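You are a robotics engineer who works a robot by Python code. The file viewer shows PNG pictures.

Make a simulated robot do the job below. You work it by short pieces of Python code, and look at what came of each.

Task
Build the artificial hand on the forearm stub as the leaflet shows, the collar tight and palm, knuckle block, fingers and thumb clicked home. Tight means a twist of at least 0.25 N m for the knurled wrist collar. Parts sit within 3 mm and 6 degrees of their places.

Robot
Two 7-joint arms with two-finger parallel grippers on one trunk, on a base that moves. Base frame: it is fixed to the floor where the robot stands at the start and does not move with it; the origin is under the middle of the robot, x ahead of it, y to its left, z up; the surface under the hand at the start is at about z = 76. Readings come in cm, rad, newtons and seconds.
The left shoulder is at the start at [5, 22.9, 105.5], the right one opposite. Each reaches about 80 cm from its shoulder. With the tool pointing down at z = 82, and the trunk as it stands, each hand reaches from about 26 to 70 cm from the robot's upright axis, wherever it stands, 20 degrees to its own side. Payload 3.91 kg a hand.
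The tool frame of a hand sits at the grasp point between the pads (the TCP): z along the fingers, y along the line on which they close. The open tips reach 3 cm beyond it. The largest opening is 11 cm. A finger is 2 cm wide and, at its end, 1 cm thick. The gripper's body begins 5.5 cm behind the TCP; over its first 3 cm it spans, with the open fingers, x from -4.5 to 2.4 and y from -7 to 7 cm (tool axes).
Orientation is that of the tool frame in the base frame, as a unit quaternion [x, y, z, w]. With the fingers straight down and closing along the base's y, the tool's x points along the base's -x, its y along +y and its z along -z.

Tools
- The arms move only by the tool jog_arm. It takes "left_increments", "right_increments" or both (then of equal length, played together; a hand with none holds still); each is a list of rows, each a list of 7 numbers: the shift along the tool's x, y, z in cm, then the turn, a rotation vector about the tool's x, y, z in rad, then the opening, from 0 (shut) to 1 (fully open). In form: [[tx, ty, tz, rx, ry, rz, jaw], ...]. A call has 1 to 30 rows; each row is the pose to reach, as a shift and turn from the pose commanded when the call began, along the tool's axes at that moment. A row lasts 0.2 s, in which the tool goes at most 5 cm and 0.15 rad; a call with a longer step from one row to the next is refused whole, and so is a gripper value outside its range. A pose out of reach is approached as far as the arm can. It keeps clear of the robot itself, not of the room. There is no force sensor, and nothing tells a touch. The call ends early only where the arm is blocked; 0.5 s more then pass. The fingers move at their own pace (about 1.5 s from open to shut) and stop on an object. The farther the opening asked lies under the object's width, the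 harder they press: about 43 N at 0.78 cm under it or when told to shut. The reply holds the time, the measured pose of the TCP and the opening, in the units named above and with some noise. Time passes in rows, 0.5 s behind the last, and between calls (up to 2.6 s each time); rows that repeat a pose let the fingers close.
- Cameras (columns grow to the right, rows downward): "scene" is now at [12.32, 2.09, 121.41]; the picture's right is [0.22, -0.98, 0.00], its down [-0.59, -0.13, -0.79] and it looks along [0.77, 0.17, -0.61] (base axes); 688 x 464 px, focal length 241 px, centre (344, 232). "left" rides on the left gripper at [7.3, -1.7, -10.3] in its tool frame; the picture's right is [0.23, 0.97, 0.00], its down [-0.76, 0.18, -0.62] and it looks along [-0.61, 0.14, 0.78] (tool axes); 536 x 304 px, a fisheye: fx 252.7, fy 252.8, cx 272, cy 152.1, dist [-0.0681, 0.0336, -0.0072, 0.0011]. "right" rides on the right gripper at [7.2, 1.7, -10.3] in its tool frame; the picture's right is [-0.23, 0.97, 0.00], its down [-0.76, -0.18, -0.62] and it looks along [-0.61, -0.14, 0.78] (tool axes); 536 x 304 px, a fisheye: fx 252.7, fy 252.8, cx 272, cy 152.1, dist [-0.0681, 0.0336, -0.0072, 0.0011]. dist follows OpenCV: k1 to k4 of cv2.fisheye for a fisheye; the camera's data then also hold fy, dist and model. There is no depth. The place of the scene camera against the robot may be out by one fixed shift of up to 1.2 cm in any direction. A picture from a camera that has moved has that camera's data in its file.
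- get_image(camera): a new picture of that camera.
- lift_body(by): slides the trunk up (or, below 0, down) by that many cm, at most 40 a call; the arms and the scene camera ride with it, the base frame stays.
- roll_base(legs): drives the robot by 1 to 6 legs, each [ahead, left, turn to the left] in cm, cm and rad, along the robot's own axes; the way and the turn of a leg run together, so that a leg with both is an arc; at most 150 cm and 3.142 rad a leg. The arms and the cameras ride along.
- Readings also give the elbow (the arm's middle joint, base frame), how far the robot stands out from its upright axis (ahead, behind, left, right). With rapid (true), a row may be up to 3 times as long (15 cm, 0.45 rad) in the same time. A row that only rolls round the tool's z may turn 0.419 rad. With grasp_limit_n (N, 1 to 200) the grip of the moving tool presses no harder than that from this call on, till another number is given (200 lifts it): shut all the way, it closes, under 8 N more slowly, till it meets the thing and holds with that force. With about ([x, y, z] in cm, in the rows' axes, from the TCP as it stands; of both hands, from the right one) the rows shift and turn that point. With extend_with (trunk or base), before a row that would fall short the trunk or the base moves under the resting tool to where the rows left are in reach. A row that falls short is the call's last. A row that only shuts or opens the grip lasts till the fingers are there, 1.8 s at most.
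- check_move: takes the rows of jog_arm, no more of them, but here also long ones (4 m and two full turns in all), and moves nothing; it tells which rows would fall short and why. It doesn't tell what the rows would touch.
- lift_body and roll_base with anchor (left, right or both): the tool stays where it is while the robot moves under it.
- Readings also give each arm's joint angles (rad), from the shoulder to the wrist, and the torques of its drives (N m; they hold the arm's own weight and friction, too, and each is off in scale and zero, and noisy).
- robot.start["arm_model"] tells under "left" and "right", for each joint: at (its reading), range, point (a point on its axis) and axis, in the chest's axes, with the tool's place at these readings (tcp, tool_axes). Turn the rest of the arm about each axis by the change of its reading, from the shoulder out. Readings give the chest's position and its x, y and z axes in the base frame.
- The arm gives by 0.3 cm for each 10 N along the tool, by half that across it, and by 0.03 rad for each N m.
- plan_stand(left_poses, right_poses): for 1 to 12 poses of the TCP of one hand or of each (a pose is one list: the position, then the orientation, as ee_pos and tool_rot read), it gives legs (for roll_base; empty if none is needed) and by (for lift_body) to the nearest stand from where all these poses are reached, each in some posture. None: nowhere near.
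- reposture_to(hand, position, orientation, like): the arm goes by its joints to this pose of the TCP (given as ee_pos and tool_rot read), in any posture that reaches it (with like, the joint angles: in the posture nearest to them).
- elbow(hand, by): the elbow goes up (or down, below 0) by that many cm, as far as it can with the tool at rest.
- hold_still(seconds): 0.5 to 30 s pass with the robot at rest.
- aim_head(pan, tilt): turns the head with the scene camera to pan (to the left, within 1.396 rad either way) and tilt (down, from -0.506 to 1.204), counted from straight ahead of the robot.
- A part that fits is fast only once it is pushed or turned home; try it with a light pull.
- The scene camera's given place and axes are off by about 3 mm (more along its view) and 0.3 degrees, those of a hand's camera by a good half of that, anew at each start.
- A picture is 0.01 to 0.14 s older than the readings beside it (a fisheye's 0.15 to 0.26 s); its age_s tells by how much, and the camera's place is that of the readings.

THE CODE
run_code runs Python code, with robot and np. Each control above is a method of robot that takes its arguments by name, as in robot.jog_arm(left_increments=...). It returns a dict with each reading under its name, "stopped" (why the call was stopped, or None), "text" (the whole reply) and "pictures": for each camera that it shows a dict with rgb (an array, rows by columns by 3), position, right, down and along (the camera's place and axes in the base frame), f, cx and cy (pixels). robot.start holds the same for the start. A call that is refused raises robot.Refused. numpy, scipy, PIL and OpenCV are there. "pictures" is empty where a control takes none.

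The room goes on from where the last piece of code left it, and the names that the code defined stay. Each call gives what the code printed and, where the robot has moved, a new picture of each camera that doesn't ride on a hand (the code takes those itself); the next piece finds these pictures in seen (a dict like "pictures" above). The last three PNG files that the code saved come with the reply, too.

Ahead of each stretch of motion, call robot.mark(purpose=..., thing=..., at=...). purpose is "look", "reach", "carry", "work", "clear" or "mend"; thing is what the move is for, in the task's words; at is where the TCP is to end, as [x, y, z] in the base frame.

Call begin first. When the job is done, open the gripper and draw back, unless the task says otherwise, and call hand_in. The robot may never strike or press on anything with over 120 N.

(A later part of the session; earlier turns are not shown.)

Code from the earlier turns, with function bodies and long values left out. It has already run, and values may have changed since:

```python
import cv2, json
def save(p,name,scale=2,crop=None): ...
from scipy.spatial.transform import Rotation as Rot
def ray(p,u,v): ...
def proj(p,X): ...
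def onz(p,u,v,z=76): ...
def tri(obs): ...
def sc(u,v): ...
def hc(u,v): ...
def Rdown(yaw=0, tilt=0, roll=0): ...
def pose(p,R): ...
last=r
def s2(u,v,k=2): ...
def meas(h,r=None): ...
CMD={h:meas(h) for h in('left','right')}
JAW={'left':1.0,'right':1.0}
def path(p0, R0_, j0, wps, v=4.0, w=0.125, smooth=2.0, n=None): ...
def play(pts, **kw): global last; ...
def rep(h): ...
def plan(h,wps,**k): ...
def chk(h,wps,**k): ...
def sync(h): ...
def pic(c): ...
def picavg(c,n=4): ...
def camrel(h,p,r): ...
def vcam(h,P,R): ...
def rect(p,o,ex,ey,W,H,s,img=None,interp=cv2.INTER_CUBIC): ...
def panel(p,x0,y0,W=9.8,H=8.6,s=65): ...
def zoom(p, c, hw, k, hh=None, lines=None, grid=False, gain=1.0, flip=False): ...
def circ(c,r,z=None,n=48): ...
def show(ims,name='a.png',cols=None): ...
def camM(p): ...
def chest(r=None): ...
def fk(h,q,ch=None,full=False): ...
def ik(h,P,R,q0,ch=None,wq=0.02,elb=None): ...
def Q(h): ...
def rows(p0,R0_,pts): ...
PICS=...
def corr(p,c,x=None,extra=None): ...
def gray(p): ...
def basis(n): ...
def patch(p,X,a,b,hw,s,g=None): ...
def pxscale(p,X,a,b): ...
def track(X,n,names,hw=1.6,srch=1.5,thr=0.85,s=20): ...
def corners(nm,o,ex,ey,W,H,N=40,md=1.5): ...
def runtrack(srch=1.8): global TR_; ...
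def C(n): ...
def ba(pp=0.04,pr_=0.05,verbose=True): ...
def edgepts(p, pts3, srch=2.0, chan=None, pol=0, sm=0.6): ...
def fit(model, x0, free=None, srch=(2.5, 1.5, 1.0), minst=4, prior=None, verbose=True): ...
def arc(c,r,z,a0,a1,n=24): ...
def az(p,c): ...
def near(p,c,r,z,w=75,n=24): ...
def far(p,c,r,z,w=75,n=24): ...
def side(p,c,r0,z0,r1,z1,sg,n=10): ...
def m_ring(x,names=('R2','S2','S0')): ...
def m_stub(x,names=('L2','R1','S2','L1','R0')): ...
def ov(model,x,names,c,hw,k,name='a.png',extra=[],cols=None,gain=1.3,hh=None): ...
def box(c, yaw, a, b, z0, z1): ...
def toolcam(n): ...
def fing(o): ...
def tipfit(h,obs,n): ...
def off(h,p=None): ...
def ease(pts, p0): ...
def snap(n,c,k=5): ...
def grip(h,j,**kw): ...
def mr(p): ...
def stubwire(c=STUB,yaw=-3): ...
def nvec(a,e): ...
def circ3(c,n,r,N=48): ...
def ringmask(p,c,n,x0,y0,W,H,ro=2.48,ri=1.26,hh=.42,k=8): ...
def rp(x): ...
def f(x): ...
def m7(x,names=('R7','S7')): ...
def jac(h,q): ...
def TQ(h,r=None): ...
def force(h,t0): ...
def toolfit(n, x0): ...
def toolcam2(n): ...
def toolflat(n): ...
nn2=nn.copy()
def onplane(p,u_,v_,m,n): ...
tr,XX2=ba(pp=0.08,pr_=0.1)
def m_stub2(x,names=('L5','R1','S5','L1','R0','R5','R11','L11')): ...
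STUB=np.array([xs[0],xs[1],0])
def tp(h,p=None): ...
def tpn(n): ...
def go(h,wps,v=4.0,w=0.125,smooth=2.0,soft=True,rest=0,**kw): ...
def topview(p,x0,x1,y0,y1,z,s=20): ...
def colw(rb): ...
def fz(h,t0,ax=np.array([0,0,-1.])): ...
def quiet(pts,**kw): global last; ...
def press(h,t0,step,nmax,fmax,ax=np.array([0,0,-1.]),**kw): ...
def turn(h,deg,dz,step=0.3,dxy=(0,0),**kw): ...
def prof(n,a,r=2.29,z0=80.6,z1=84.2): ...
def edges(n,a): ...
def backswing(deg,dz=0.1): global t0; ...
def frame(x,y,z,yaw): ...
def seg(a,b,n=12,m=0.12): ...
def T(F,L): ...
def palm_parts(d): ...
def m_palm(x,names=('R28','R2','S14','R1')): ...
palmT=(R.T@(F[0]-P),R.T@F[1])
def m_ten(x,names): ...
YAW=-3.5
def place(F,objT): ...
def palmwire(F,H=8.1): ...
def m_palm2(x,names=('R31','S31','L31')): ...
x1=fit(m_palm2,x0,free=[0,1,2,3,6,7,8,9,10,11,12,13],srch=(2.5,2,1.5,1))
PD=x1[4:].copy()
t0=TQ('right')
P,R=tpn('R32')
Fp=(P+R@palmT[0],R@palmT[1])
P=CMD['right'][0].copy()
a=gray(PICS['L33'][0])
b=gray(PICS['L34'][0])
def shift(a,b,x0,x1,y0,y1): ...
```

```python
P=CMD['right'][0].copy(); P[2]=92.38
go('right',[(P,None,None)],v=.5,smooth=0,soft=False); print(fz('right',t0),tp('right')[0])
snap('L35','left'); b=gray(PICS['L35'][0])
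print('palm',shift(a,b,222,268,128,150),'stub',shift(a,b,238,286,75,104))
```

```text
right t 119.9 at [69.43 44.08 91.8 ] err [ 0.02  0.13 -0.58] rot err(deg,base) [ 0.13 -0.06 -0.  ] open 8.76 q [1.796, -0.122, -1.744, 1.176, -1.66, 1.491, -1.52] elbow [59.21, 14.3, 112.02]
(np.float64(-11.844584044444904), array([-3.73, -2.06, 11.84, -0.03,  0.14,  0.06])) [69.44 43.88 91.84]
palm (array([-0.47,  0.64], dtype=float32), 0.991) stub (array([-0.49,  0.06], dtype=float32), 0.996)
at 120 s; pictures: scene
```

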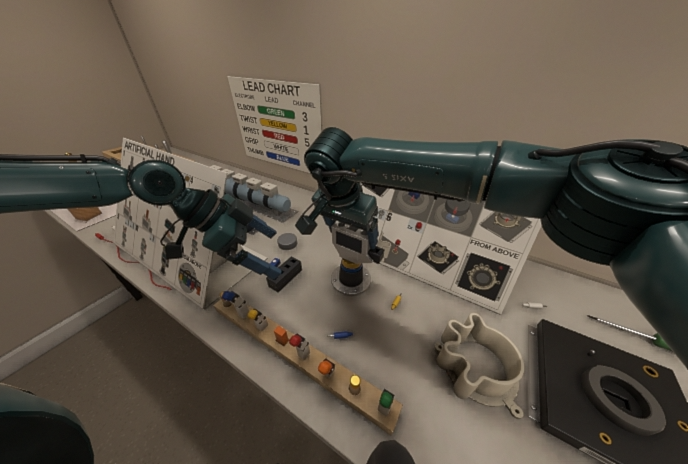

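```python
show([zoom(C('S28'),(305,360),105,7,75,grid=True,gain=1.2)],'a.png')
show([zoom(C('L0'),(262,110),112,6,45,grid=True),zoom(C('L1'),(150,30),85,8,32,grid=True)],'b.png',cols=1)
show([zoom(C('R5'),(455,85),62,6,86,grid=True),zoom(C('L31'),(90,50),60,6,60,grid=True)],'c.png')
```

```text
at 120 s; pictures: a.png, b.png, c.png
```

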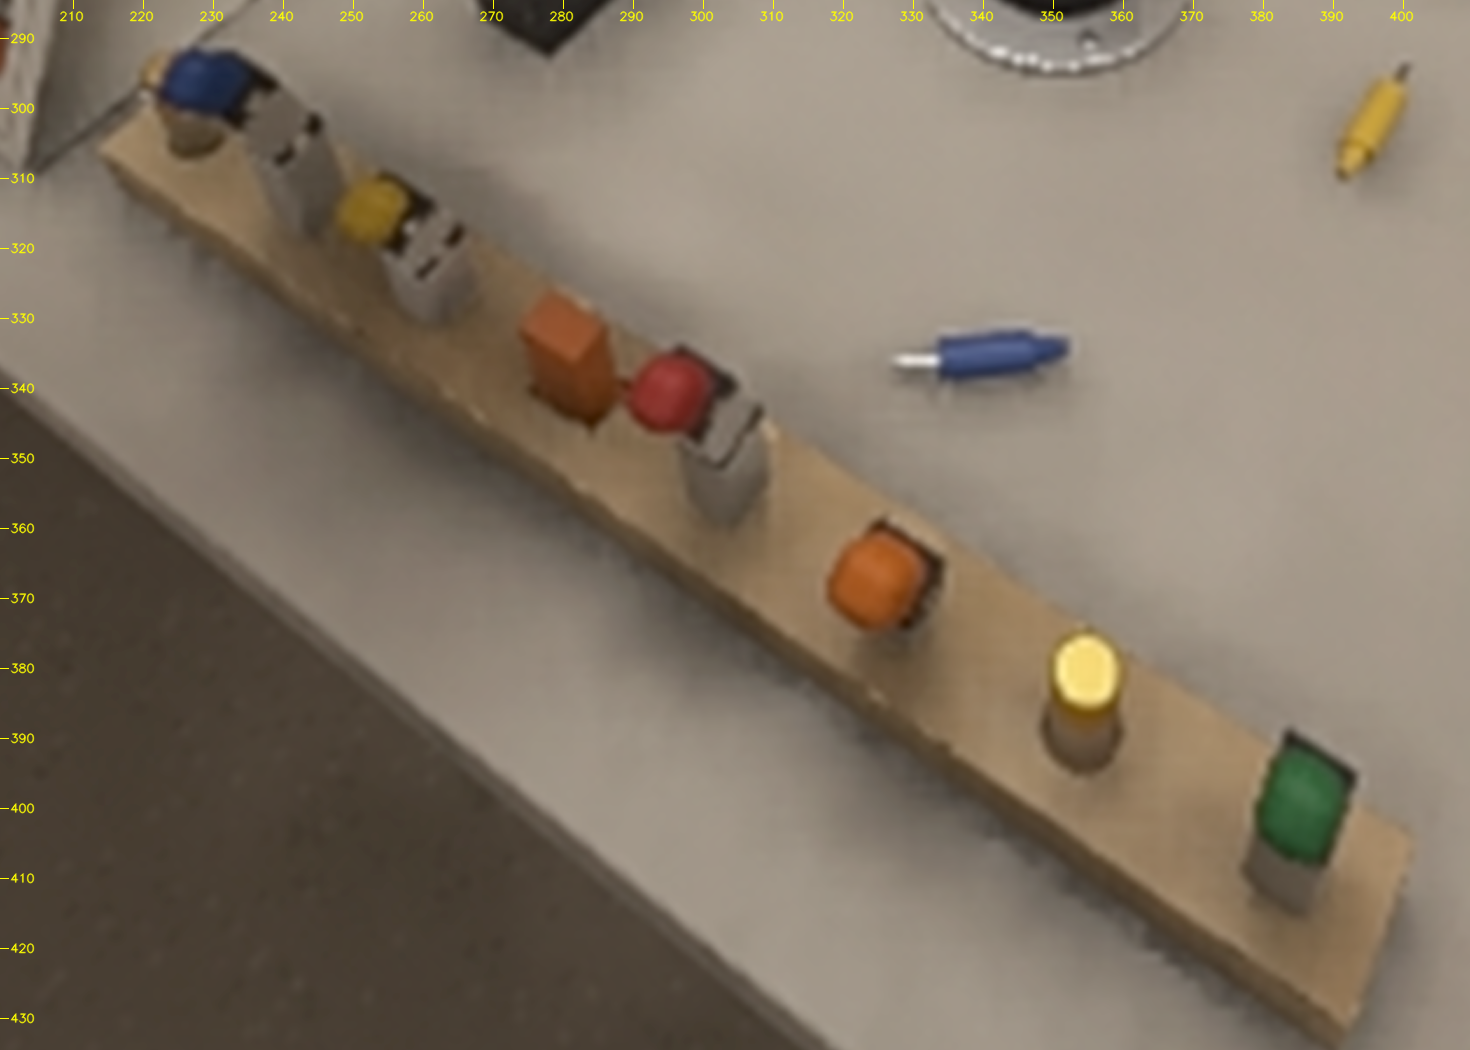

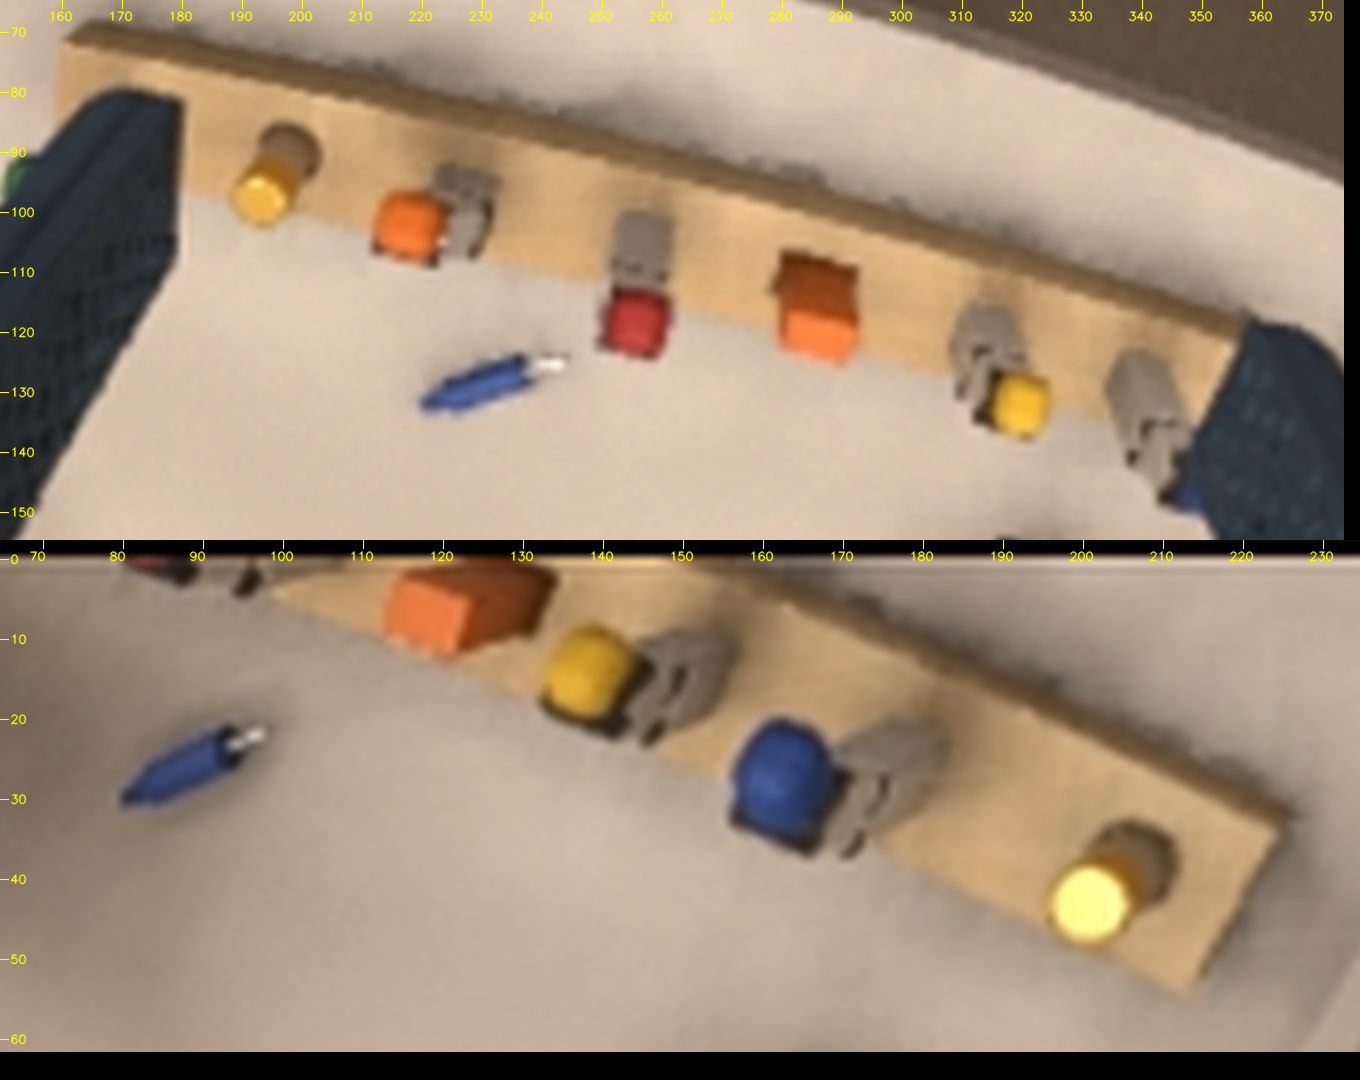

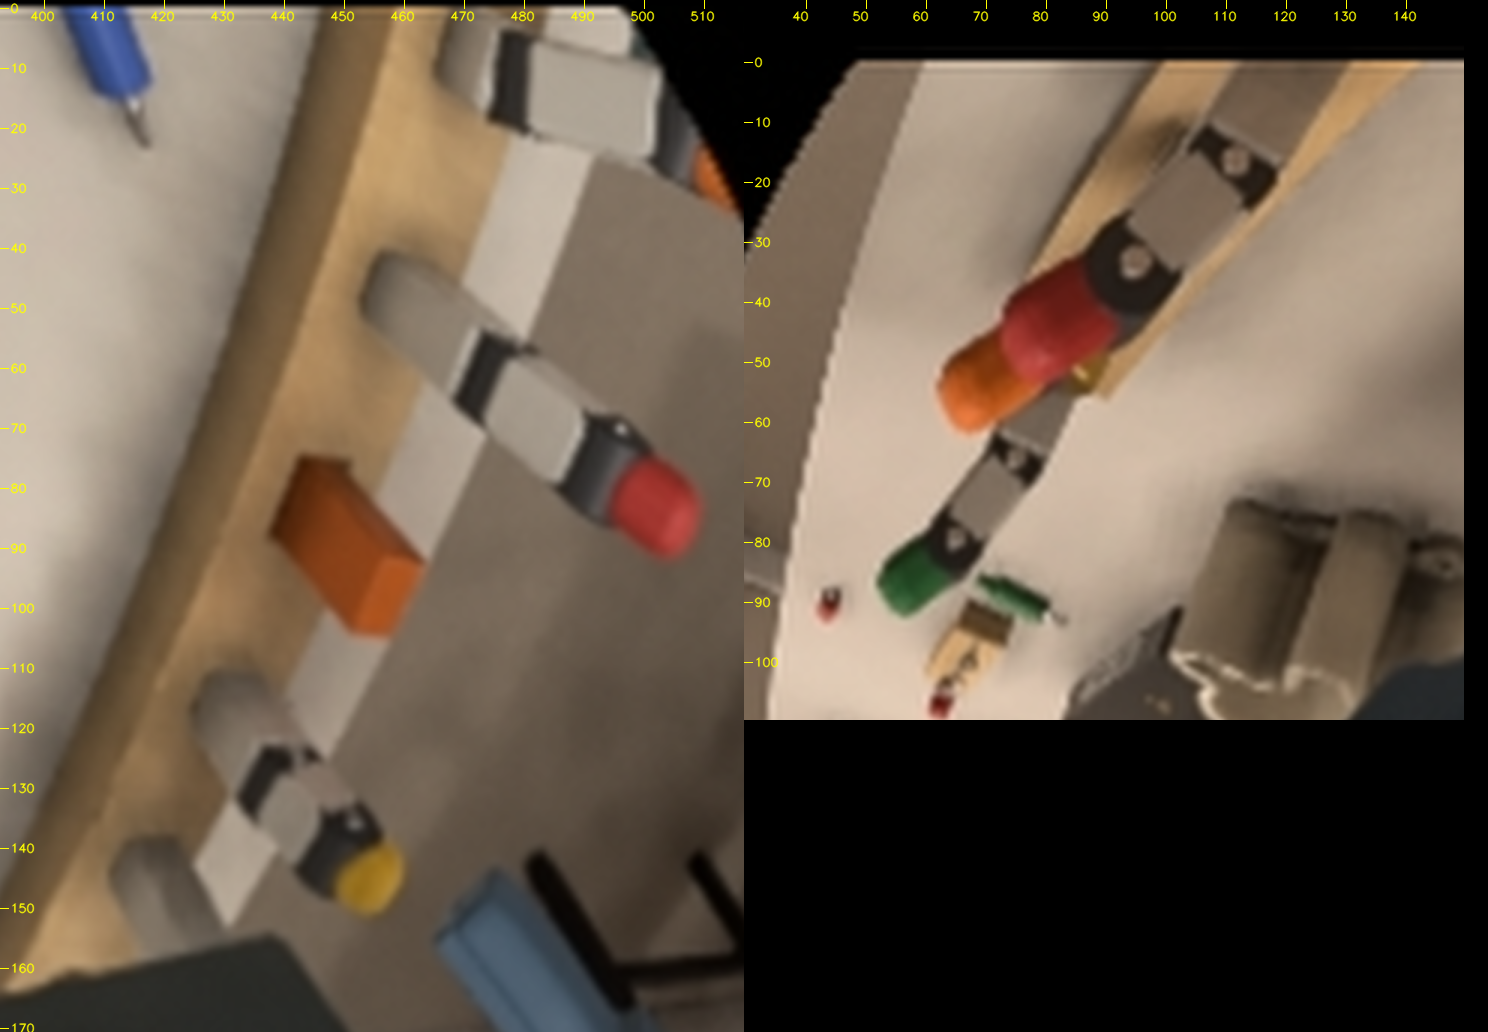

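```python
S=C('S28'); A0=C('L0'); A1=C('L1'); B0=C('R0'); B5=C('R5')
pts={'pinA':[(S,354.7,380.2),(A0,192.8,98.0),(B0,*hc(1113,132))],'pinB':[(A1,200.5,43.0),(C('S0'),*sc(581,720))],
'key':[(S,280.3,331.2),(A0,286.3,120.8),(A1,117.8,6.5),(B5,457,98.3)],
'green':[(S,385.5,400),(B0,*hc(1089,133)),(C('L31'),58,86)],'thumb':[(S,324.7,367.5),(A0,218,102.5),(B0,*hc(1183,125))],'red':[(S,295,340.8),(A0,256,118.3),(B5,502.5,83)],
'yellow':[(S,252.7,314.7),(A0,320,132.3),(A1,138.5,13.7),(B5,454.3,145)],'blue':[(S,229,296.3),(A1,162.3,26.5),(C('S0'),*sc(592,688))],
'rackFL':[(S,213.5,306),(A1,224.5,33.5)],'rackFR':[(S,392.5,431.5),(A0,160.3,73)]}
PT={}
for k,v in pts.items():
    X,e=tri(v); PT[k]=X; print(k,X,e)
zr=77.9
print('pinA foot',onz(S,354.3,389,zr),onz(A0,197.8,90,zr),'pinB foot',onz(A1,206.5,38.3,zr))
print('hip',Q('left'),Q('right'))
```

```text
pinA [47.64 32.26 81.24] [[0.0, 0.6], [0.2, -0.3], [0.2, 0.6]]
pinB [49.58 63.46 81.2 ] [[0.4, -0.5], [0.3, -0.3]]
key [48.62 47.86 81.36] [[-0.6, 0.1], [-0.1, -0.0], [-0.3, 0.3], [-0.0, -0.5]]
green [46.   27.13 85.27] [[-0.2, 0.1], [-0.1, 0.1], [-0.0, 0.1]]
thumb [46.19 36.77 83.97] [[-0.4, -0.1], [-0.2, -0.3], [-0.1, 0.3]]
red [46.97 42.7  85.25] [[-0.4, 0.0], [-0.2, 0.2], [-0.1, -0.3]]
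yellow [47.94 53.14 83.77] [[-0.5, -0.2], [0.2, -0.2], [-0.7, 0.0], [-0.4, -0.5]]
blue [47.93 58.29 85.86] [[-0.3, 0.1], [-0.4, 0.5], [-0.0, 0.2]]
rackFL [47.76 65.87 78.08] [[-0.1, 0.1], [-0.1, 0.1]]
rackFR [45.42 24.96 77.99] [[-0.1, -1.2], [-0.2, -0.7]]
pinA foot [47.68 32.24 77.9 ] [47.83 32.21 77.9 ] pinB foot [49.67 63.53 77.9 ]
hip [-0.7   1.94  0.59  2.06  2.12 -0.71 -0.58] [ 1.8  -0.12 -1.74  1.18 -1.66  1.49 -1.52]
at 120 s; pictures: none, as the robot has not moved
```

```python
AH=np.array([X for X in XX2 if X[1]>68 and X[2]>78 and X[0]<66]); m1=AH.mean(0); nn1=np.linalg.svd(AH-m1)[2][2]; nn1*=np.sign(nn1[2]); print(m1,nn1,len(AH))
e1=onplane(C('L1'),*hc(618,85),m1,nn1); e2=onplane(C('S2'),*s2(456,346),m1,nn1); e3=onplane(C('L1'),*hc(460,432),m1,nn1); print('edge',e1,e3,e2)
def boxpts(x0,x1,y0,y1,z0,z1,d=0.5):
    g=[np.linspace(a,b,max(2,int(np.ceil((b-a)/d))+1)) for a,b in((x0,x1),(y0,y1),(z0,z1))]; P=np.stack(np.meshgrid(*g,indexing='ij'),-1)
    m=np.ones(P.shape[:3],bool); m[1:-1,1:-1,1:-1]=False; return P[m]
def grippts(h,op,parts=False):
    s=1 if h=='right' else -1; F=[]
    for sg in(1,-1):
        for z0,z1,th in((0.3,3,1.05),(-2.5,0.3,1.8),(-5.5,-2.5,2.1)):
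            b=boxpts(-1,1,op/2,op/2+th,z0,z1,0.35); b[:,1]*=sg; F.append(b)
    B=[boxpts(-4.5,2.4,-7,7,-11.5,-5.5,.7),boxpts(5.2,10,s*1.7-2.3,s*1.7+2.3,-14,-8.3,.8)]
    t=np.linspace(0,2*np.pi,24); B.append(np.array([[5*np.cos(a),5*np.sin(a),z] for a in t for z in np.arange(-24,-11,1.)]))
    return (np.vstack(F),np.vstack(B)) if parts else np.vstack(F+B)
def dcap(P,a,b,r):
    a=np.array(a,float);b=np.array(b,float); t=np.clip((P-a)@(b-a)/((b-a)@(b-a)+1e-9),0,1); return np.linalg.norm(P-a-t[:,None]*(b-a),axis=1)-r
def dbox(P,c,M,hs):
    q=np.abs((P-c)@M)-hs; return np.linalg.norm(np.maximum(q,0),axis=1)+np.minimum(q.max(1),0)
def leafbox(br,n,W=41,H=31):
    uu=np.cross([0,0,1.],-n); uu/=np.linalg.norm(uu); up_=np.cross(n,uu); up_*=np.sign(up_[2]); M=np.stack([n,uu,up_],1); return (br+uu*W/2+up_*H/2-n*.2,M,np.array([.25,W/2,H/2]))
LB1=leafbox(e1-[0,.2,0],nn1); LB2=leafbox(np.array([75.9,11.0,76]),nn2,43,31)
ry=np.radians(-3.5); RK=Rot.from_euler('z',ry).as_matrix()
def slot(i): return np.array([47.65,32.25,78.0])+(i-1)*(np.array([49.6,63.47,78])-[47.65,32.25,78])/6
OB={'leaf1':lambda P:dbox(P,*LB1),'leaf2':lambda P:dbox(P,*LB2),'table':lambda P:P[:,2]-76,'rack':lambda P:dbox(P,slot(3.5)-[0,0,1],RK,np.array([1.9,20.6,1]))}
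for k,i in(('green',0),('thumb',2),('red',3),('yellow',5),('blue',6)):
    b=slot(i); tpn_=PT[k]; mid=b+[-.25,0,(tpn_[2]-78)*.62]
    OB[k]=(lambda b,mid,t:lambda P:np.minimum(dcap(P,b,mid,1.1),dcap(P,mid,t,1.05)))(b,mid,tpn_)
OB['key']=lambda P:dbox(P,slot(4)+[0,0,1.7],RK,np.array([.6,1,1.7]))
OB['block']=lambda P:dbox(P,np.array([61.5,58.5,77.6]),np.eye(3),np.array([4.8,2.5,1.7]))
def clear(h,P,R,op,skip=()):
    G=P+grippts(h,op)@R.T; d={k:f(G).min() for k,f in OB.items() if k not in skip}; k=min(d,key=d.get); return round(d[k],2),k
for h,X in(('left',PT['pinB']),('right',PT['pinA'])):
    res=[]
    for yaw in range(-180,180,15):
        for tilt in(-10,0,10,20,30):
            R=Rdown(yaw,tilt); P=X-[0,0,.8]-2.2*R[:,2]; res.append((*clear(h,P,R,2.8,('rack',)),yaw,tilt))
    res.sort(reverse=True); print(h,res[:14]); print([r for r in res if r[3]==0][:12])
```

```text
[53.29 86.09 86.13] [-0.86  0.06  0.5 ] 35
edge [46.63 69.04 76.59] [58.54 68.8  97.16] [ 61.65  67.18 102.72]
left [(np.float64(1.56), 'leaf1', 60, 0), (np.float64(1.48), 'leaf1', 45, 0), (np.float64(1.38), 'blue', 75, 10), (np.float64(1.38), 'blue', -105, 0), (np.float64(1.3), 'blue', 60, 10), (np.float64(1.3), 'blue', -90, 0), (np.float64(1.21), 'leaf1', 75, 0), (np.float64(1.21), 'blue', 90, 10), (np.float64(1.05), 'blue', -15, 30), (np.float64(1.03), 'leaf1', 30, 0), (np.float64(1.01), 'blue', 45, 10), (np.float64(0.87), 'leaf1', -15, 20), (np.float64(0.84), 'leaf1', -105, 10), (np.float64(0.81), 'blue', 165, -10)]
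[(np.float64(1.56), 'leaf1', 60, 0), (np.float64(1.48), 'leaf1', 45, 0), (np.float64(1.38), 'blue', -105, 0), (np.float64(1.3), 'blue', -90, 0), (np.float64(1.21), 'leaf1', 75, 0), (np.float64(1.03), 'leaf1', 30, 0), (np.float64(0.64), 'leaf1', -75, 0), (np.float64(0.58), 'leaf1', -180, 0), (np.float64(0.34), 'leaf1', 15, 0), (np.float64(0.22), 'leaf1', 90, 0), (np.float64(-0.03), 'leaf1', -120, 0), (np.float64(-0.17), 'leaf1', 120, 0)]
right [(np.float64(2.49), 'green', 105, 0), (np.float64(2.46), 'thumb', 90, 0), (np.float64(2.21), 'thumb', 105, -10), (np.float64(2.21), 'thumb', -75, 10), (np.float64(1.93), 'thumb', 75, 0), (np.float64(1.93), 'thumb', -105, 0), (np.float64(1.92), 'thumb', 120, -10), (np.float64(1.92), 'thumb', -60, 10), (np.float64(1.9), 'green', -90, 0), (np.float64(1.84), 'green', 75, 10), (np.float64(1.83), 'green', -75, 0), (np.float64(1.78), 'thumb', 90, -10), (np.float64(1.78), 'thumb', -90, 10), (np.float64(1.71), 'thumb', 60, 10)]
[(np.float64(2.49), 'green', 105, 0), (np.float64(2.46), 'thumb', 90, 0), (np.float64(1.93), 'thumb', 75, 0), (np.float64(1.93), 'thumb', -105, 0), (np.float64(1.9), 'green', -90, 0), (np.float64(1.83), 'green', -75, 0), (np.float64(1.63), 'green', 120, 0), (np.float64(1.63), 'green', -60, 0), (np.float64(1.15), 'thumb', 60, 0), (np.float64(1.15), 'thumb', -120, 0), (np.float64(0.91), 'green', 135, 0), (np.float64(0.91), 'green', -45, 0)]
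at 120 s; pictures: none, as the robot has not moved
```

```python
from scipy.spatial import cKDTree
FP=frame(STUB[0],STUB[1],91.75,YAW)
OB['palm']=lambda P:np.minimum(np.minimum(dbox(P,FP[0]-[0,0,4.05],FP[1],np.array([1.75,4.4,4.05])),dbox(P,T(FP,[0,-5.8,-4.7]),FP[1],np.array([1.3,1.3,1.2]))),dcap(P,STUB+[0,0,76],STUB+[0,0,81],3))
def pathclear(pts,skip=()):
    N=max(len(v) for v in pts.values()); pts={h:v+[v[-1]]*(N-len(v)) for h,v in pts.items()}
    for h in('left','right'):
        if h not in pts: pts[h]=[(*CMD[h],JAW[h] if JAW[h]>0 else last[h+'_opening']/11)]*N
    out={h:[] for h in pts}; mut=[]
    for i in range(N):
        G={}
        for h in pts:
            P,R,j=pts[h][i]; op=j*11 if j>0 else last[h+'_opening']; out[h].append((*clear(h,P,R,op,skip),i)); G[h]=P+grippts(h,op)@R.T
        mut.append(cKDTree(G['left']).query(G['right'])[0].min())
    for h in out: print(h,'min',min(out[h]),[o[0] for o in out[h]][:40] if False else '')
    print('hand to hand',round(min(mut),1),int(np.argmin(mut)))
def chk2(pts):
    N=max(len(v) for v in pts.values()); pts={h:v+[v[-1]]*(N-len(v)) for h,v in pts.items()}; idx=np.unique(np.round(np.linspace(0,N-1,min(N,30))).astype(int))
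    print(N,'rows',robot.check_move(**{h+'_increments':rows(*CMD[h],[v[i] for i in idx]) for h,v in pts.items()})['text'])
RA=Rdown(-85); RB=Rdown(52)
P,R=CMD['right']; Pn=P.copy(); Pn[2]=91.85
pr=ease(path(Pn,R,1.0,[(Pn+[-1.5,0,5.5],None,1.0),([58,36,98],Rdown(-45,10),.6),([48.5,32.5,94],RA,.3),([47.75,32.3,87],RA,.28)],v=3.5),None)
pl=ease(plan('left',[([52,58,95],Rdown(-5,20),.6),([49.3,62,93],Rdown(45,3),.3),([49.6,63.45,87],RB,.28)],v=3.5,n=len(pr)-1),None)
pr+=[pr[-1]]; pl+=[pl[-1]]
pathclear({'left':pl,'right':pr},skip=('palm',)); pathclear({'left':pl[3:],'right':pr[3:]})
```

```text
left min (np.float64(1.67), 'leaf1', 0) 
right min (np.float64(2.55), 'thumb', 17) 
hand to hand 2.7 5
left min (np.float64(2.52), 'blue', 12) 
right min (np.float64(2.55), 'thumb', 14) 
hand to hand 2.7 2
at 120 s; pictures: none, as the robot has not moved
```

```python
robot.mark(purpose='clear',thing='palm',at=[68,44,97.3])
quiet({'right':[(Pn,R,0.0),(Pn,R,1.0)]})
pr=ease(plan('right',[(Pn+[-.5,0,5],None,1.0),([63,35,98],Rdown(-30,12),.6),([48.5,32,95],RA,.3),([47.75,32.3,87],RA,.28)],v=3.5),None)
pl=ease(plan('left',[([52,59,95],Rdown(-5,20),.6),([49.3,62,93],Rdown(45,3),.3),([49.6,63.45,87],RB,.28)],v=3.5,n=len(pr)-1),None)
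pr+=[pr[-1]]; pl+=[pl[-1]]
pathclear({'left':pl[3:],'right':pr[3:]})
r=robot.check_move(left_increments=rows(*CMD['left'],pl),right_increments=rows(*CMD['right'],pr))['text']; print(r)
if 'every row' in r:
    robot.mark(purpose='reach',thing='pins',at=[47.65,32.25,82.6])
    play({'left':pl,'right':pr})
    snap('R36','right'); snap('L36','left'); snap('S36','scene'); print(off('right'),off('left'))
    save(C('R36'),'r.png',2.5); save(C('L36'),'l.png',2.5)
```

```text
left min (np.float64(2.52), 'blue', 12) 
right min (np.float64(2.38), 'palm', 0) 
hand to hand 5.5 0
every row is in reach
left t 124.9 at [49.61 63.5  87.07] err [0.01 0.05 0.07] rot err(deg,base) [ 0.11  0.31 -0.2 ] open 3.03 q [-0.522, 2.297, 0.222, 2.066, 2.002, -0.96, 1.274] elbow [25.68, 70.86, 122.87]
right t 124.9 at [47.7  32.18 86.98] err [-0.05 -0.12 -0.02] rot err(deg,base) [-0.08  0.08  0.03] open 3.07 q [1.824, 0.147, -1.756, 2.063, -1.414, 1.326, 0.476] elbow [61.7, 6.57, 112.92]
(array([-0.25, -0.06, -0.07]), array([-0.08,  0.12,  0.13])) (array([-0.02, -0.  ,  0.05]), array([ 0.03,  0.15, -0.17]))
at 125 s; pictures: scene, r.png, l.png
```

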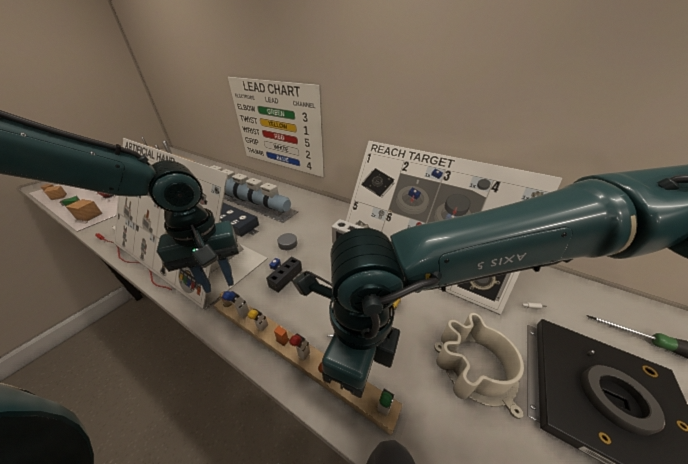

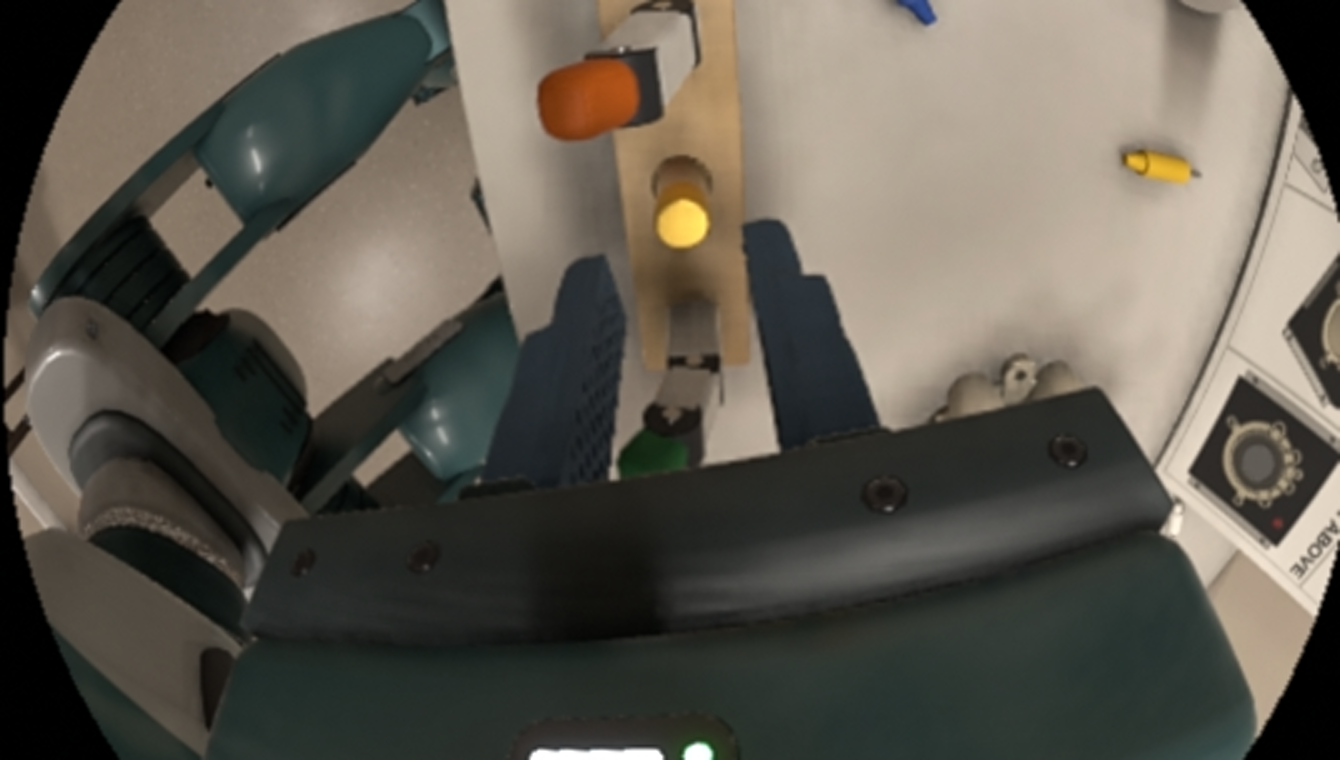

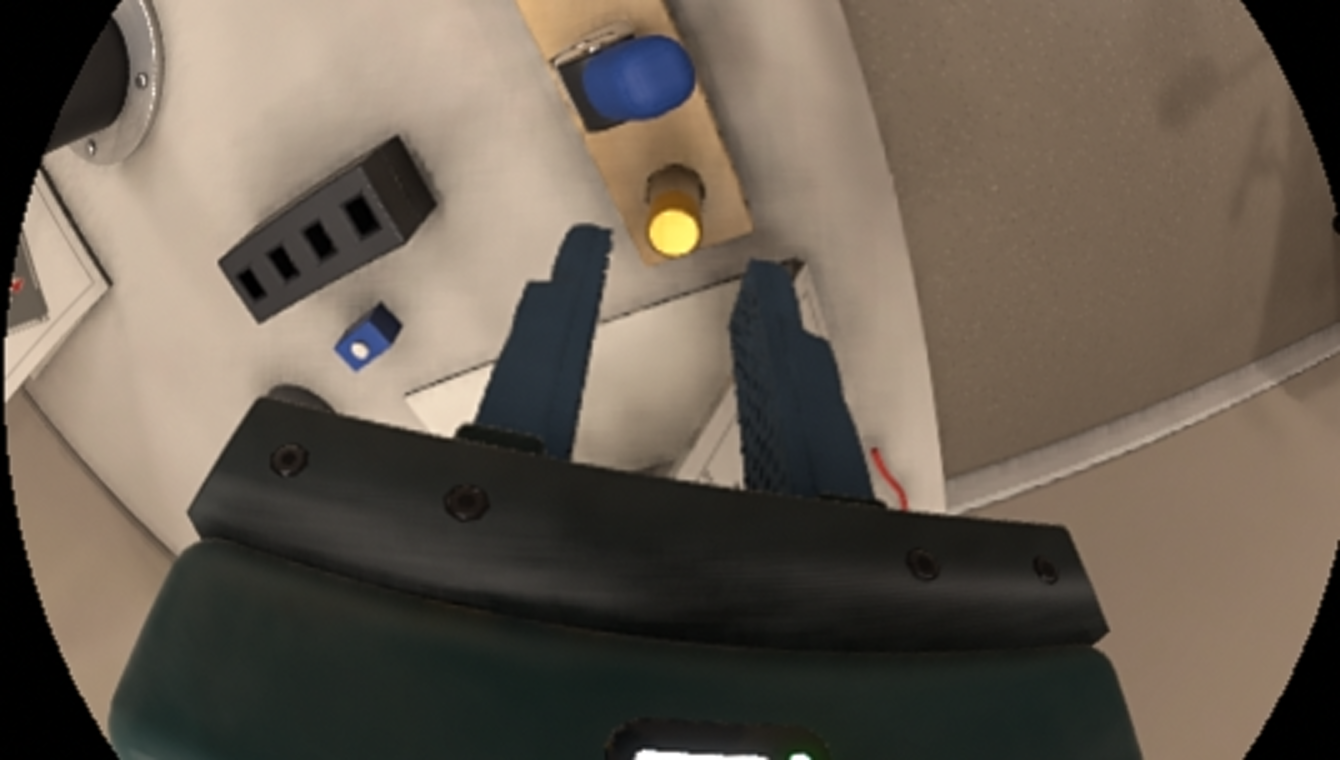

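```python
def m_pin(x,names):
    cx,cy,z,r,rh=x; out=[]
    for n in names:
        p=C(n); out+=[(p,circ([cx,cy,z],r-.06,n=24),dict(chan=[.5,.5,0]))]
        if n.endswith('36'): out+=[(p,near(p,x,rh,78.0,70))]
    return out
xa=fit(lambda x:m_pin(x,('R36','S28','L0')),[47.65,32.25,81.2,.72,.9],srch=(3,2,1))
xb=fit(lambda x:m_pin(x,('L36','L1')),[49.6,63.47,81.2,.72,.9],srch=(3,2,1))
xa1=fit(lambda x:m_pin(x,('R36',)),np.r_[xa[:2],81.2,xa[3:]],free=[0,1,3,4],srch=(2,1))
xb1=fit(lambda x:m_pin(x,('L36',)),np.r_[xb[:2],81.2,xb[3:]],free=[0,1,3,4],srch=(2,1))
show([zoom(C(n),proj(C(n),[x[0],x[1],80]),28,12,lines=[m[1] for m in m_pin(x,(n,))],grid=True) for n,x in(('R36',xa1),('L36',xb1))])
```

```text
fit [47.569, 32.351, 81.331, 0.747, 0.996] n 91 med 0.24
fit [49.612, 63.519, 81.414, 0.748, 0.924] n 72 med 0.12
fit [47.559, 32.329, 81.2, 0.768, 1.013] n 49 med 0.2
fit [49.659, 63.609, 81.2, 0.757, 0.998] n 48 med 0.18
at 125 s; pictures: a.png
```

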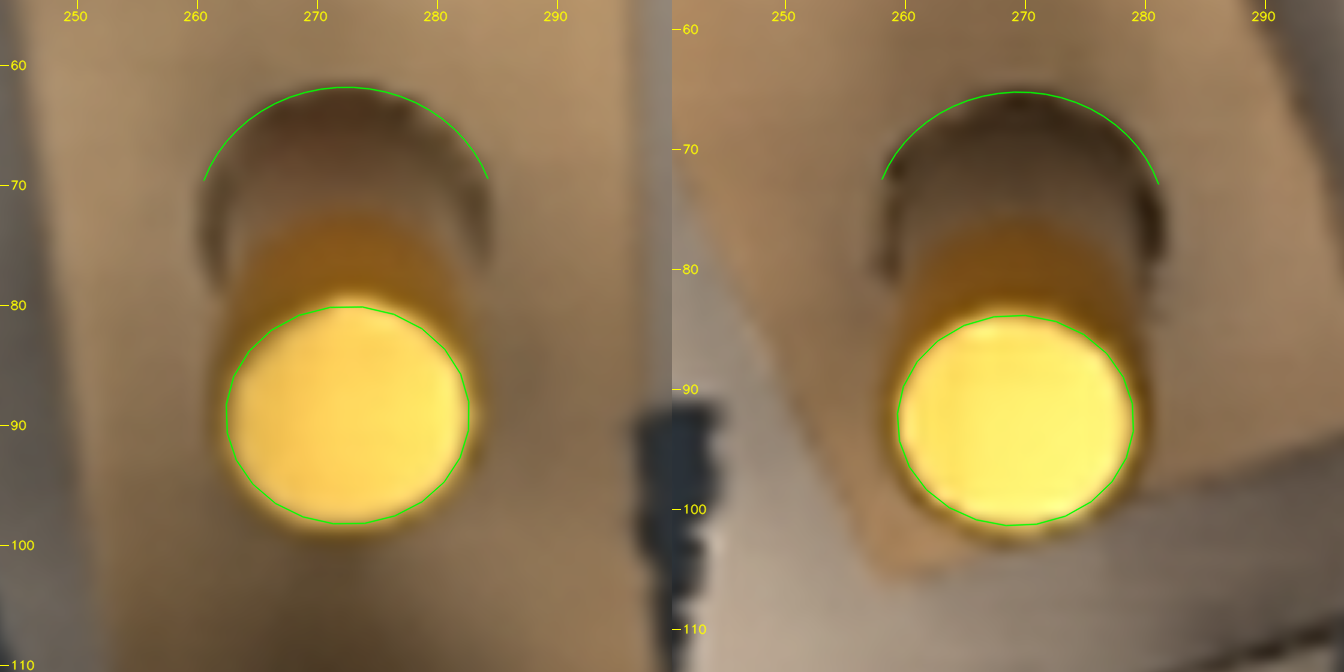

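```python
def delta(n,target): # command shift that brings the TCP from picture n's pose to target
    return CMD[PICS[n][1]][0]+np.array(target)-tpn(n)[0]
Pa=delta('R36',[xa[0],xa[1],82.75]); Pb=delta('L36',[xb[0],xb[1],82.75]); print(Pa,Pb)
play({'right':plan('right',[(Pa,None,.25)],v=2,smooth=1.2,n=4),'left':plan('left',[(Pb,None,.25)],v=2,smooth=1.2,n=4)})
play({'right':[(Pa,RA,0.)],'left':[(Pb,RB,0.)]},grasp_limit_n=15)
snap('R37','right'); snap('L37','left'); print(tpn('R37')[0],tpn('L37')[0])
robot.mark(purpose='carry',thing='pins',at=[69.7,41.1,94.5])
play({'right':ease(plan('right',[(Pa+[0,0,4],None,None)],v=1.5,smooth=1.2),None),'left':ease(plan('left',[(Pb+[0,0,4],None,None)],v=1.5,smooth=1.2),None)})
snap('R38','right'); snap('L38','left'); snap('S38','scene')
show([zoom(C(n),(272,105),48,6,grid=True,gain=1.2) for n in('R37','L37','R38','L38')],cols=2)
```

```text
[47.82 32.41 82.82] [49.63 63.52 82.7 ]
right t 126.1 at [47.78 32.31 82.75] err [-0.04 -0.1  -0.07] rot err(deg,base) [-0.08  0.08  0.03] open 2.8 q [1.752, 0.122, -1.84, 2.049, -1.517, 1.271, 0.499] elbow [62.15, 7.37, 110.73]
left t 126.1 at [49.53 63.52 82.91] err [-0.1  -0.    0.21] rot err(deg,base) [0.05 0.15 0.21] open 2.84 q [-0.648, 2.309, 0.209, 2.059, 1.92, -0.848, 1.33] elbow [27.63, 71.08, 120.94]
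right t 127.5 at [47.79 32.31 82.75] err [-0.03 -0.1  -0.07] rot err(deg,base) [-0.08  0.08  0.03] open 1.54 q [1.752, 0.122, -1.84, 2.049, -1.518, 1.271, 0.499] elbow [62.15, 7.37, 110.73]
left t 127.5 at [49.62 63.52 82.82] err [-0.01 -0.    0.12] rot err(deg,base) [-0.05  0.1  -0.15] open 1.52 q [-0.648, 2.309, 0.211, 2.059, 1.918, -0.848, 1.325] elbow [27.63, 71.08, 120.94]
[47.65 32.36 82.85] [49.52 63.51 82.81]
right t 128.9 at [47.63 32.35 86.79] err [-0.19 -0.06 -0.03] rot err(deg,base) [-0.08  0.08  0.03] open 1.54 q [1.815, 0.143, -1.754, 2.054, -1.419, 1.332, 0.475] elbow [61.9, 6.79, 112.41]
left t 128.9 at [49.72 63.59 86.78] err [0.09 0.07 0.08] rot err(deg,base) [-0.05  0.1  -0.15] open 1.52 q [-0.529, 2.288, 0.223, 2.063, 1.993, -0.96, 1.276] elbow [25.66, 70.95, 122.43]
at 129 s; pictures: scene, a.png
```

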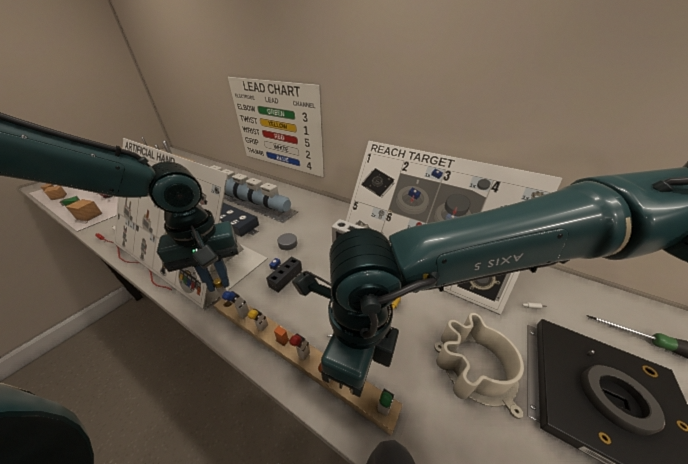

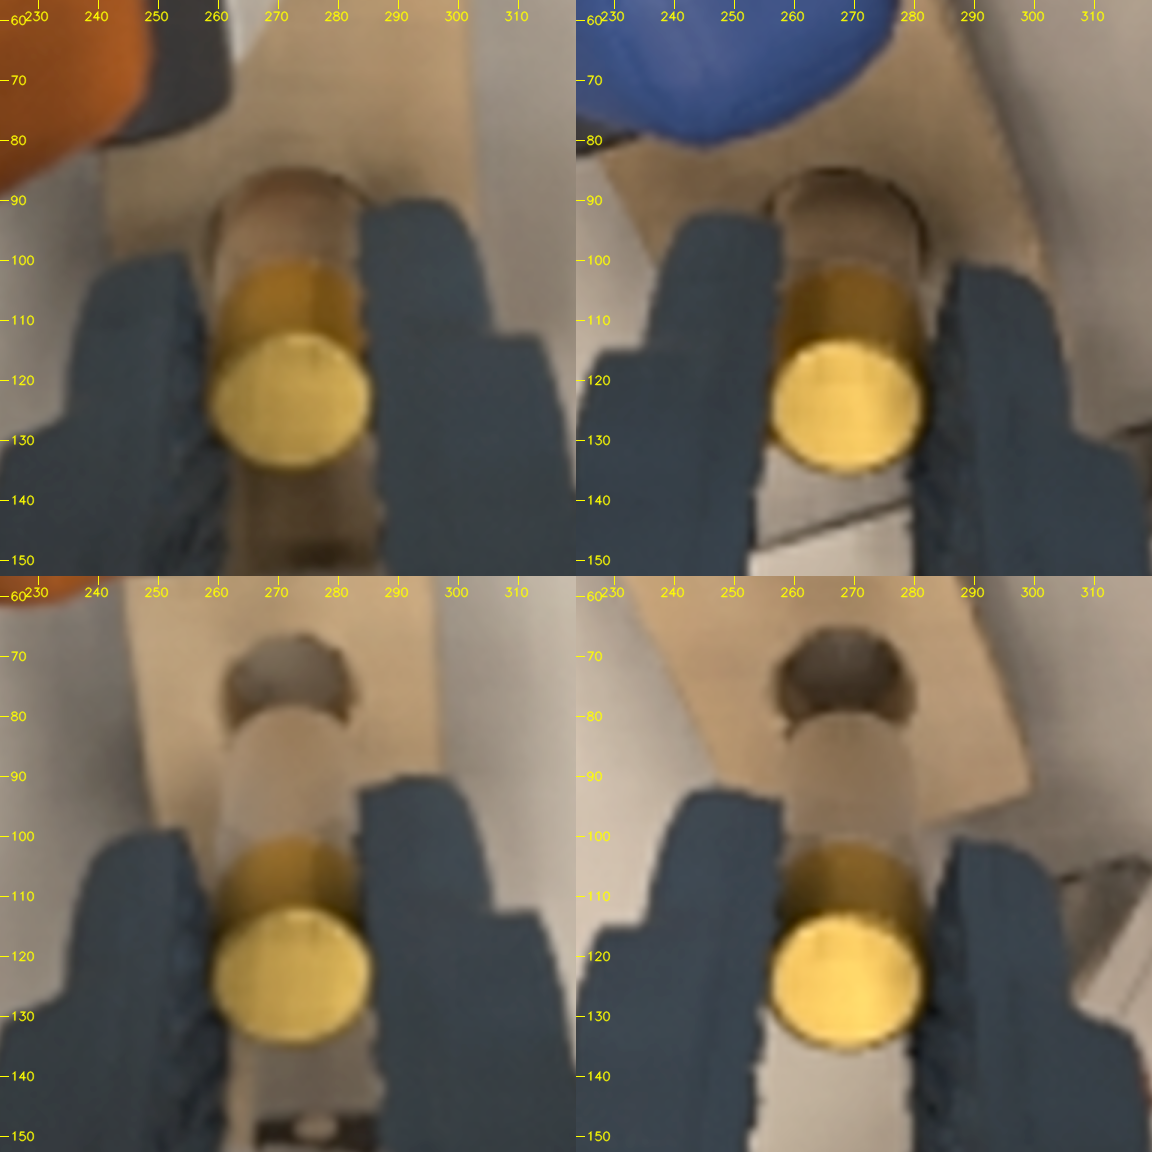

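```python
PIN={}
for n in('R38','L38'):
    p=toolflat(n); h=PICS[n][1]; zt=-(tpn(n.replace('38','37'))[0][2]-81.35)
    xt_=fit(lambda x:[(p,circ([x[0],x[1],zt],x[2],n=24),dict(chan=[.5,.5,0]))],[0,0,.72],srch=(3,2,1))
    xb_=fit(lambda x:[(p,near(p,x,.76,x[2],55))],[xt_[0],xt_[1],zt-5.0],free=[1,2],srch=(3,2,1))
    PIN[h]=np.array([-xb_[0],xb_[1],-xb_[2]]); print(h,'top',xt_,zt,'len',zt-xb_[2])
HR=T(FP,[0,-2.81,0]); HL=T(FP,[0,2.81,0]); print(HR,HL)
Ph=HR+[0,0,.9]-RA@PIN['right']-[-.15,-.05,0]
pr=ease(plan('right',[([48.5,32.5,95],None,None),([62,38,102],None,None),(Ph+[-1,0,2],None,None),(Ph,None,None)],v=3.5),None); pr+=[pr[-1]]
pl=plan('left',[([49.6,63,96],None,None),([52,62,103],Rdown(25),None)],v=2.5)
pathclear({'left':pl,'right':pr}); chk2({'left':pl,'right':pr})
play({'left':pl,'right':pr})
snap('R39','right'); snap('S39','scene')
save(C('R39'),'r.png',2.5)
```

```text
fit [0.077, -0.001, 0.72] n 24 med 0.11
fit [0.077, 0.022, -6.393] n 24 med 0.09
right top [ 0.08 -0.    0.72] -1.4966257272034085 len 4.8964823167362495
fit [0.058, 0.012, 0.682] n 25 med 0.2
fit [0.058, -0.033, -6.287] n 23 med 0.11
left top [0.06 0.01 0.68] -1.4587133344915912 len 4.828042599299141
[69.72 41.14 91.75] [70.06 46.75 91.75]
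left min (np.float64(2.7), 'blue', 0) 
right min (np.float64(2.44), 'thumb', 0) 
hand to hand 9.5 8
15 rows every row is in reach
left t 132.2 at [ 51.91  62.09 103.08] err [-0.09  0.09  0.08] rot err(deg,base) [0.   0.   0.07] open 1.52 q [-0.337, 2.328, 0.485, 1.859, 2.264, -1.414, 0.721] elbow [23.01, 69.18, 125.5]
right t 132.2 at [69.86 41.35 99.12] err [0.02 0.09 0.08] rot err(deg,base) [-0.08  0.08  0.03] open 1.54 q [1.864, -0.087, -1.634, 0.913, -1.285, 1.682, -0.389] elbow [59.11, 13.69, 114.27]
at 132 s; pictures: scene, r.png
```

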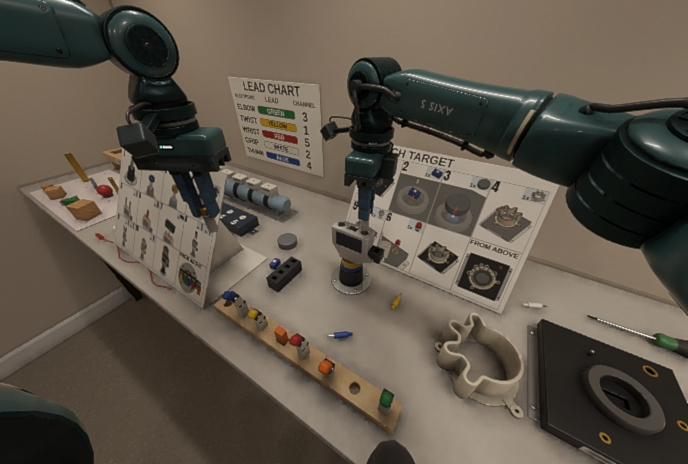

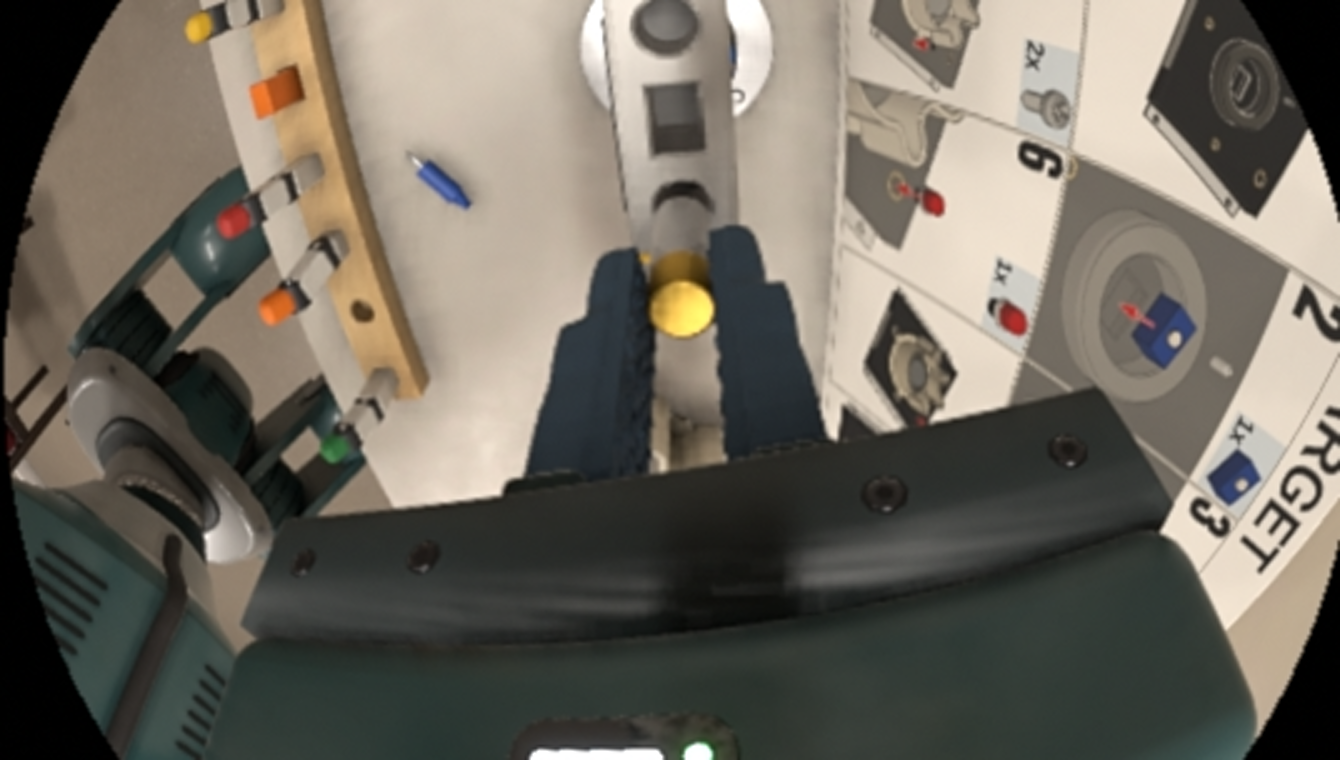

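```python
def m_top(x,n,keys):
    p=C(n); F=frame(*x[:4]); hy,hr,sw,sd=x[4:8]; d=PD.copy(); d[2:6]=[hy,hr,sw,sd]; pp=palm_parts(d); out=[]
    for k in keys:
        if k in('n1','n2'): c=T(F,[0,hy if k=='n1' else -hy,0]); out.append((p,near(p,c,hr,x[2],60,14)))
        else: out.append((p,T(F,pp[k])))
    return out
ks=['h1','s1','s2','s3','s4','n2']
xt_=fit(lambda x:m_top(x,'R39',ks),[STUB[0],STUB[1],91.75,YAW,2.81,.86,1.08,.68],free=[0,1,3,4,5,6,7],srch=(3,2,1.5,1))
P,R=tpn('R39'); pb=P+R@PIN['right']; hole=T(frame(*xt_[:4]),[0,-xt_[4],0]); print('pin',pb,'hole',hole,'need',hole-pb)
p=C('R39'); show([zoom(p,(270,62),45,9,62,lines=[m[1] for m in m_top(xt_,'R39',ks)]+[(circ(pb,.76),(255,0,0))],grid=True),zoom(C('S39'),proj(C('S39'),pb),24,18,31,lines=[(circ(pb,.76),(255,0,0)),circ(hole,.85)],gain=1.3)])
```

```text
fit [69.793, 44.006, 91.75, -3.585, 2.811, 0.867, 1.066, 0.812] n 48 med 0.16
pin [69.57 41.11 92.6 ] hole [69.62 41.2  91.75] need [ 0.05  0.09 -0.85]
at 132 s; pictures: a.png
```

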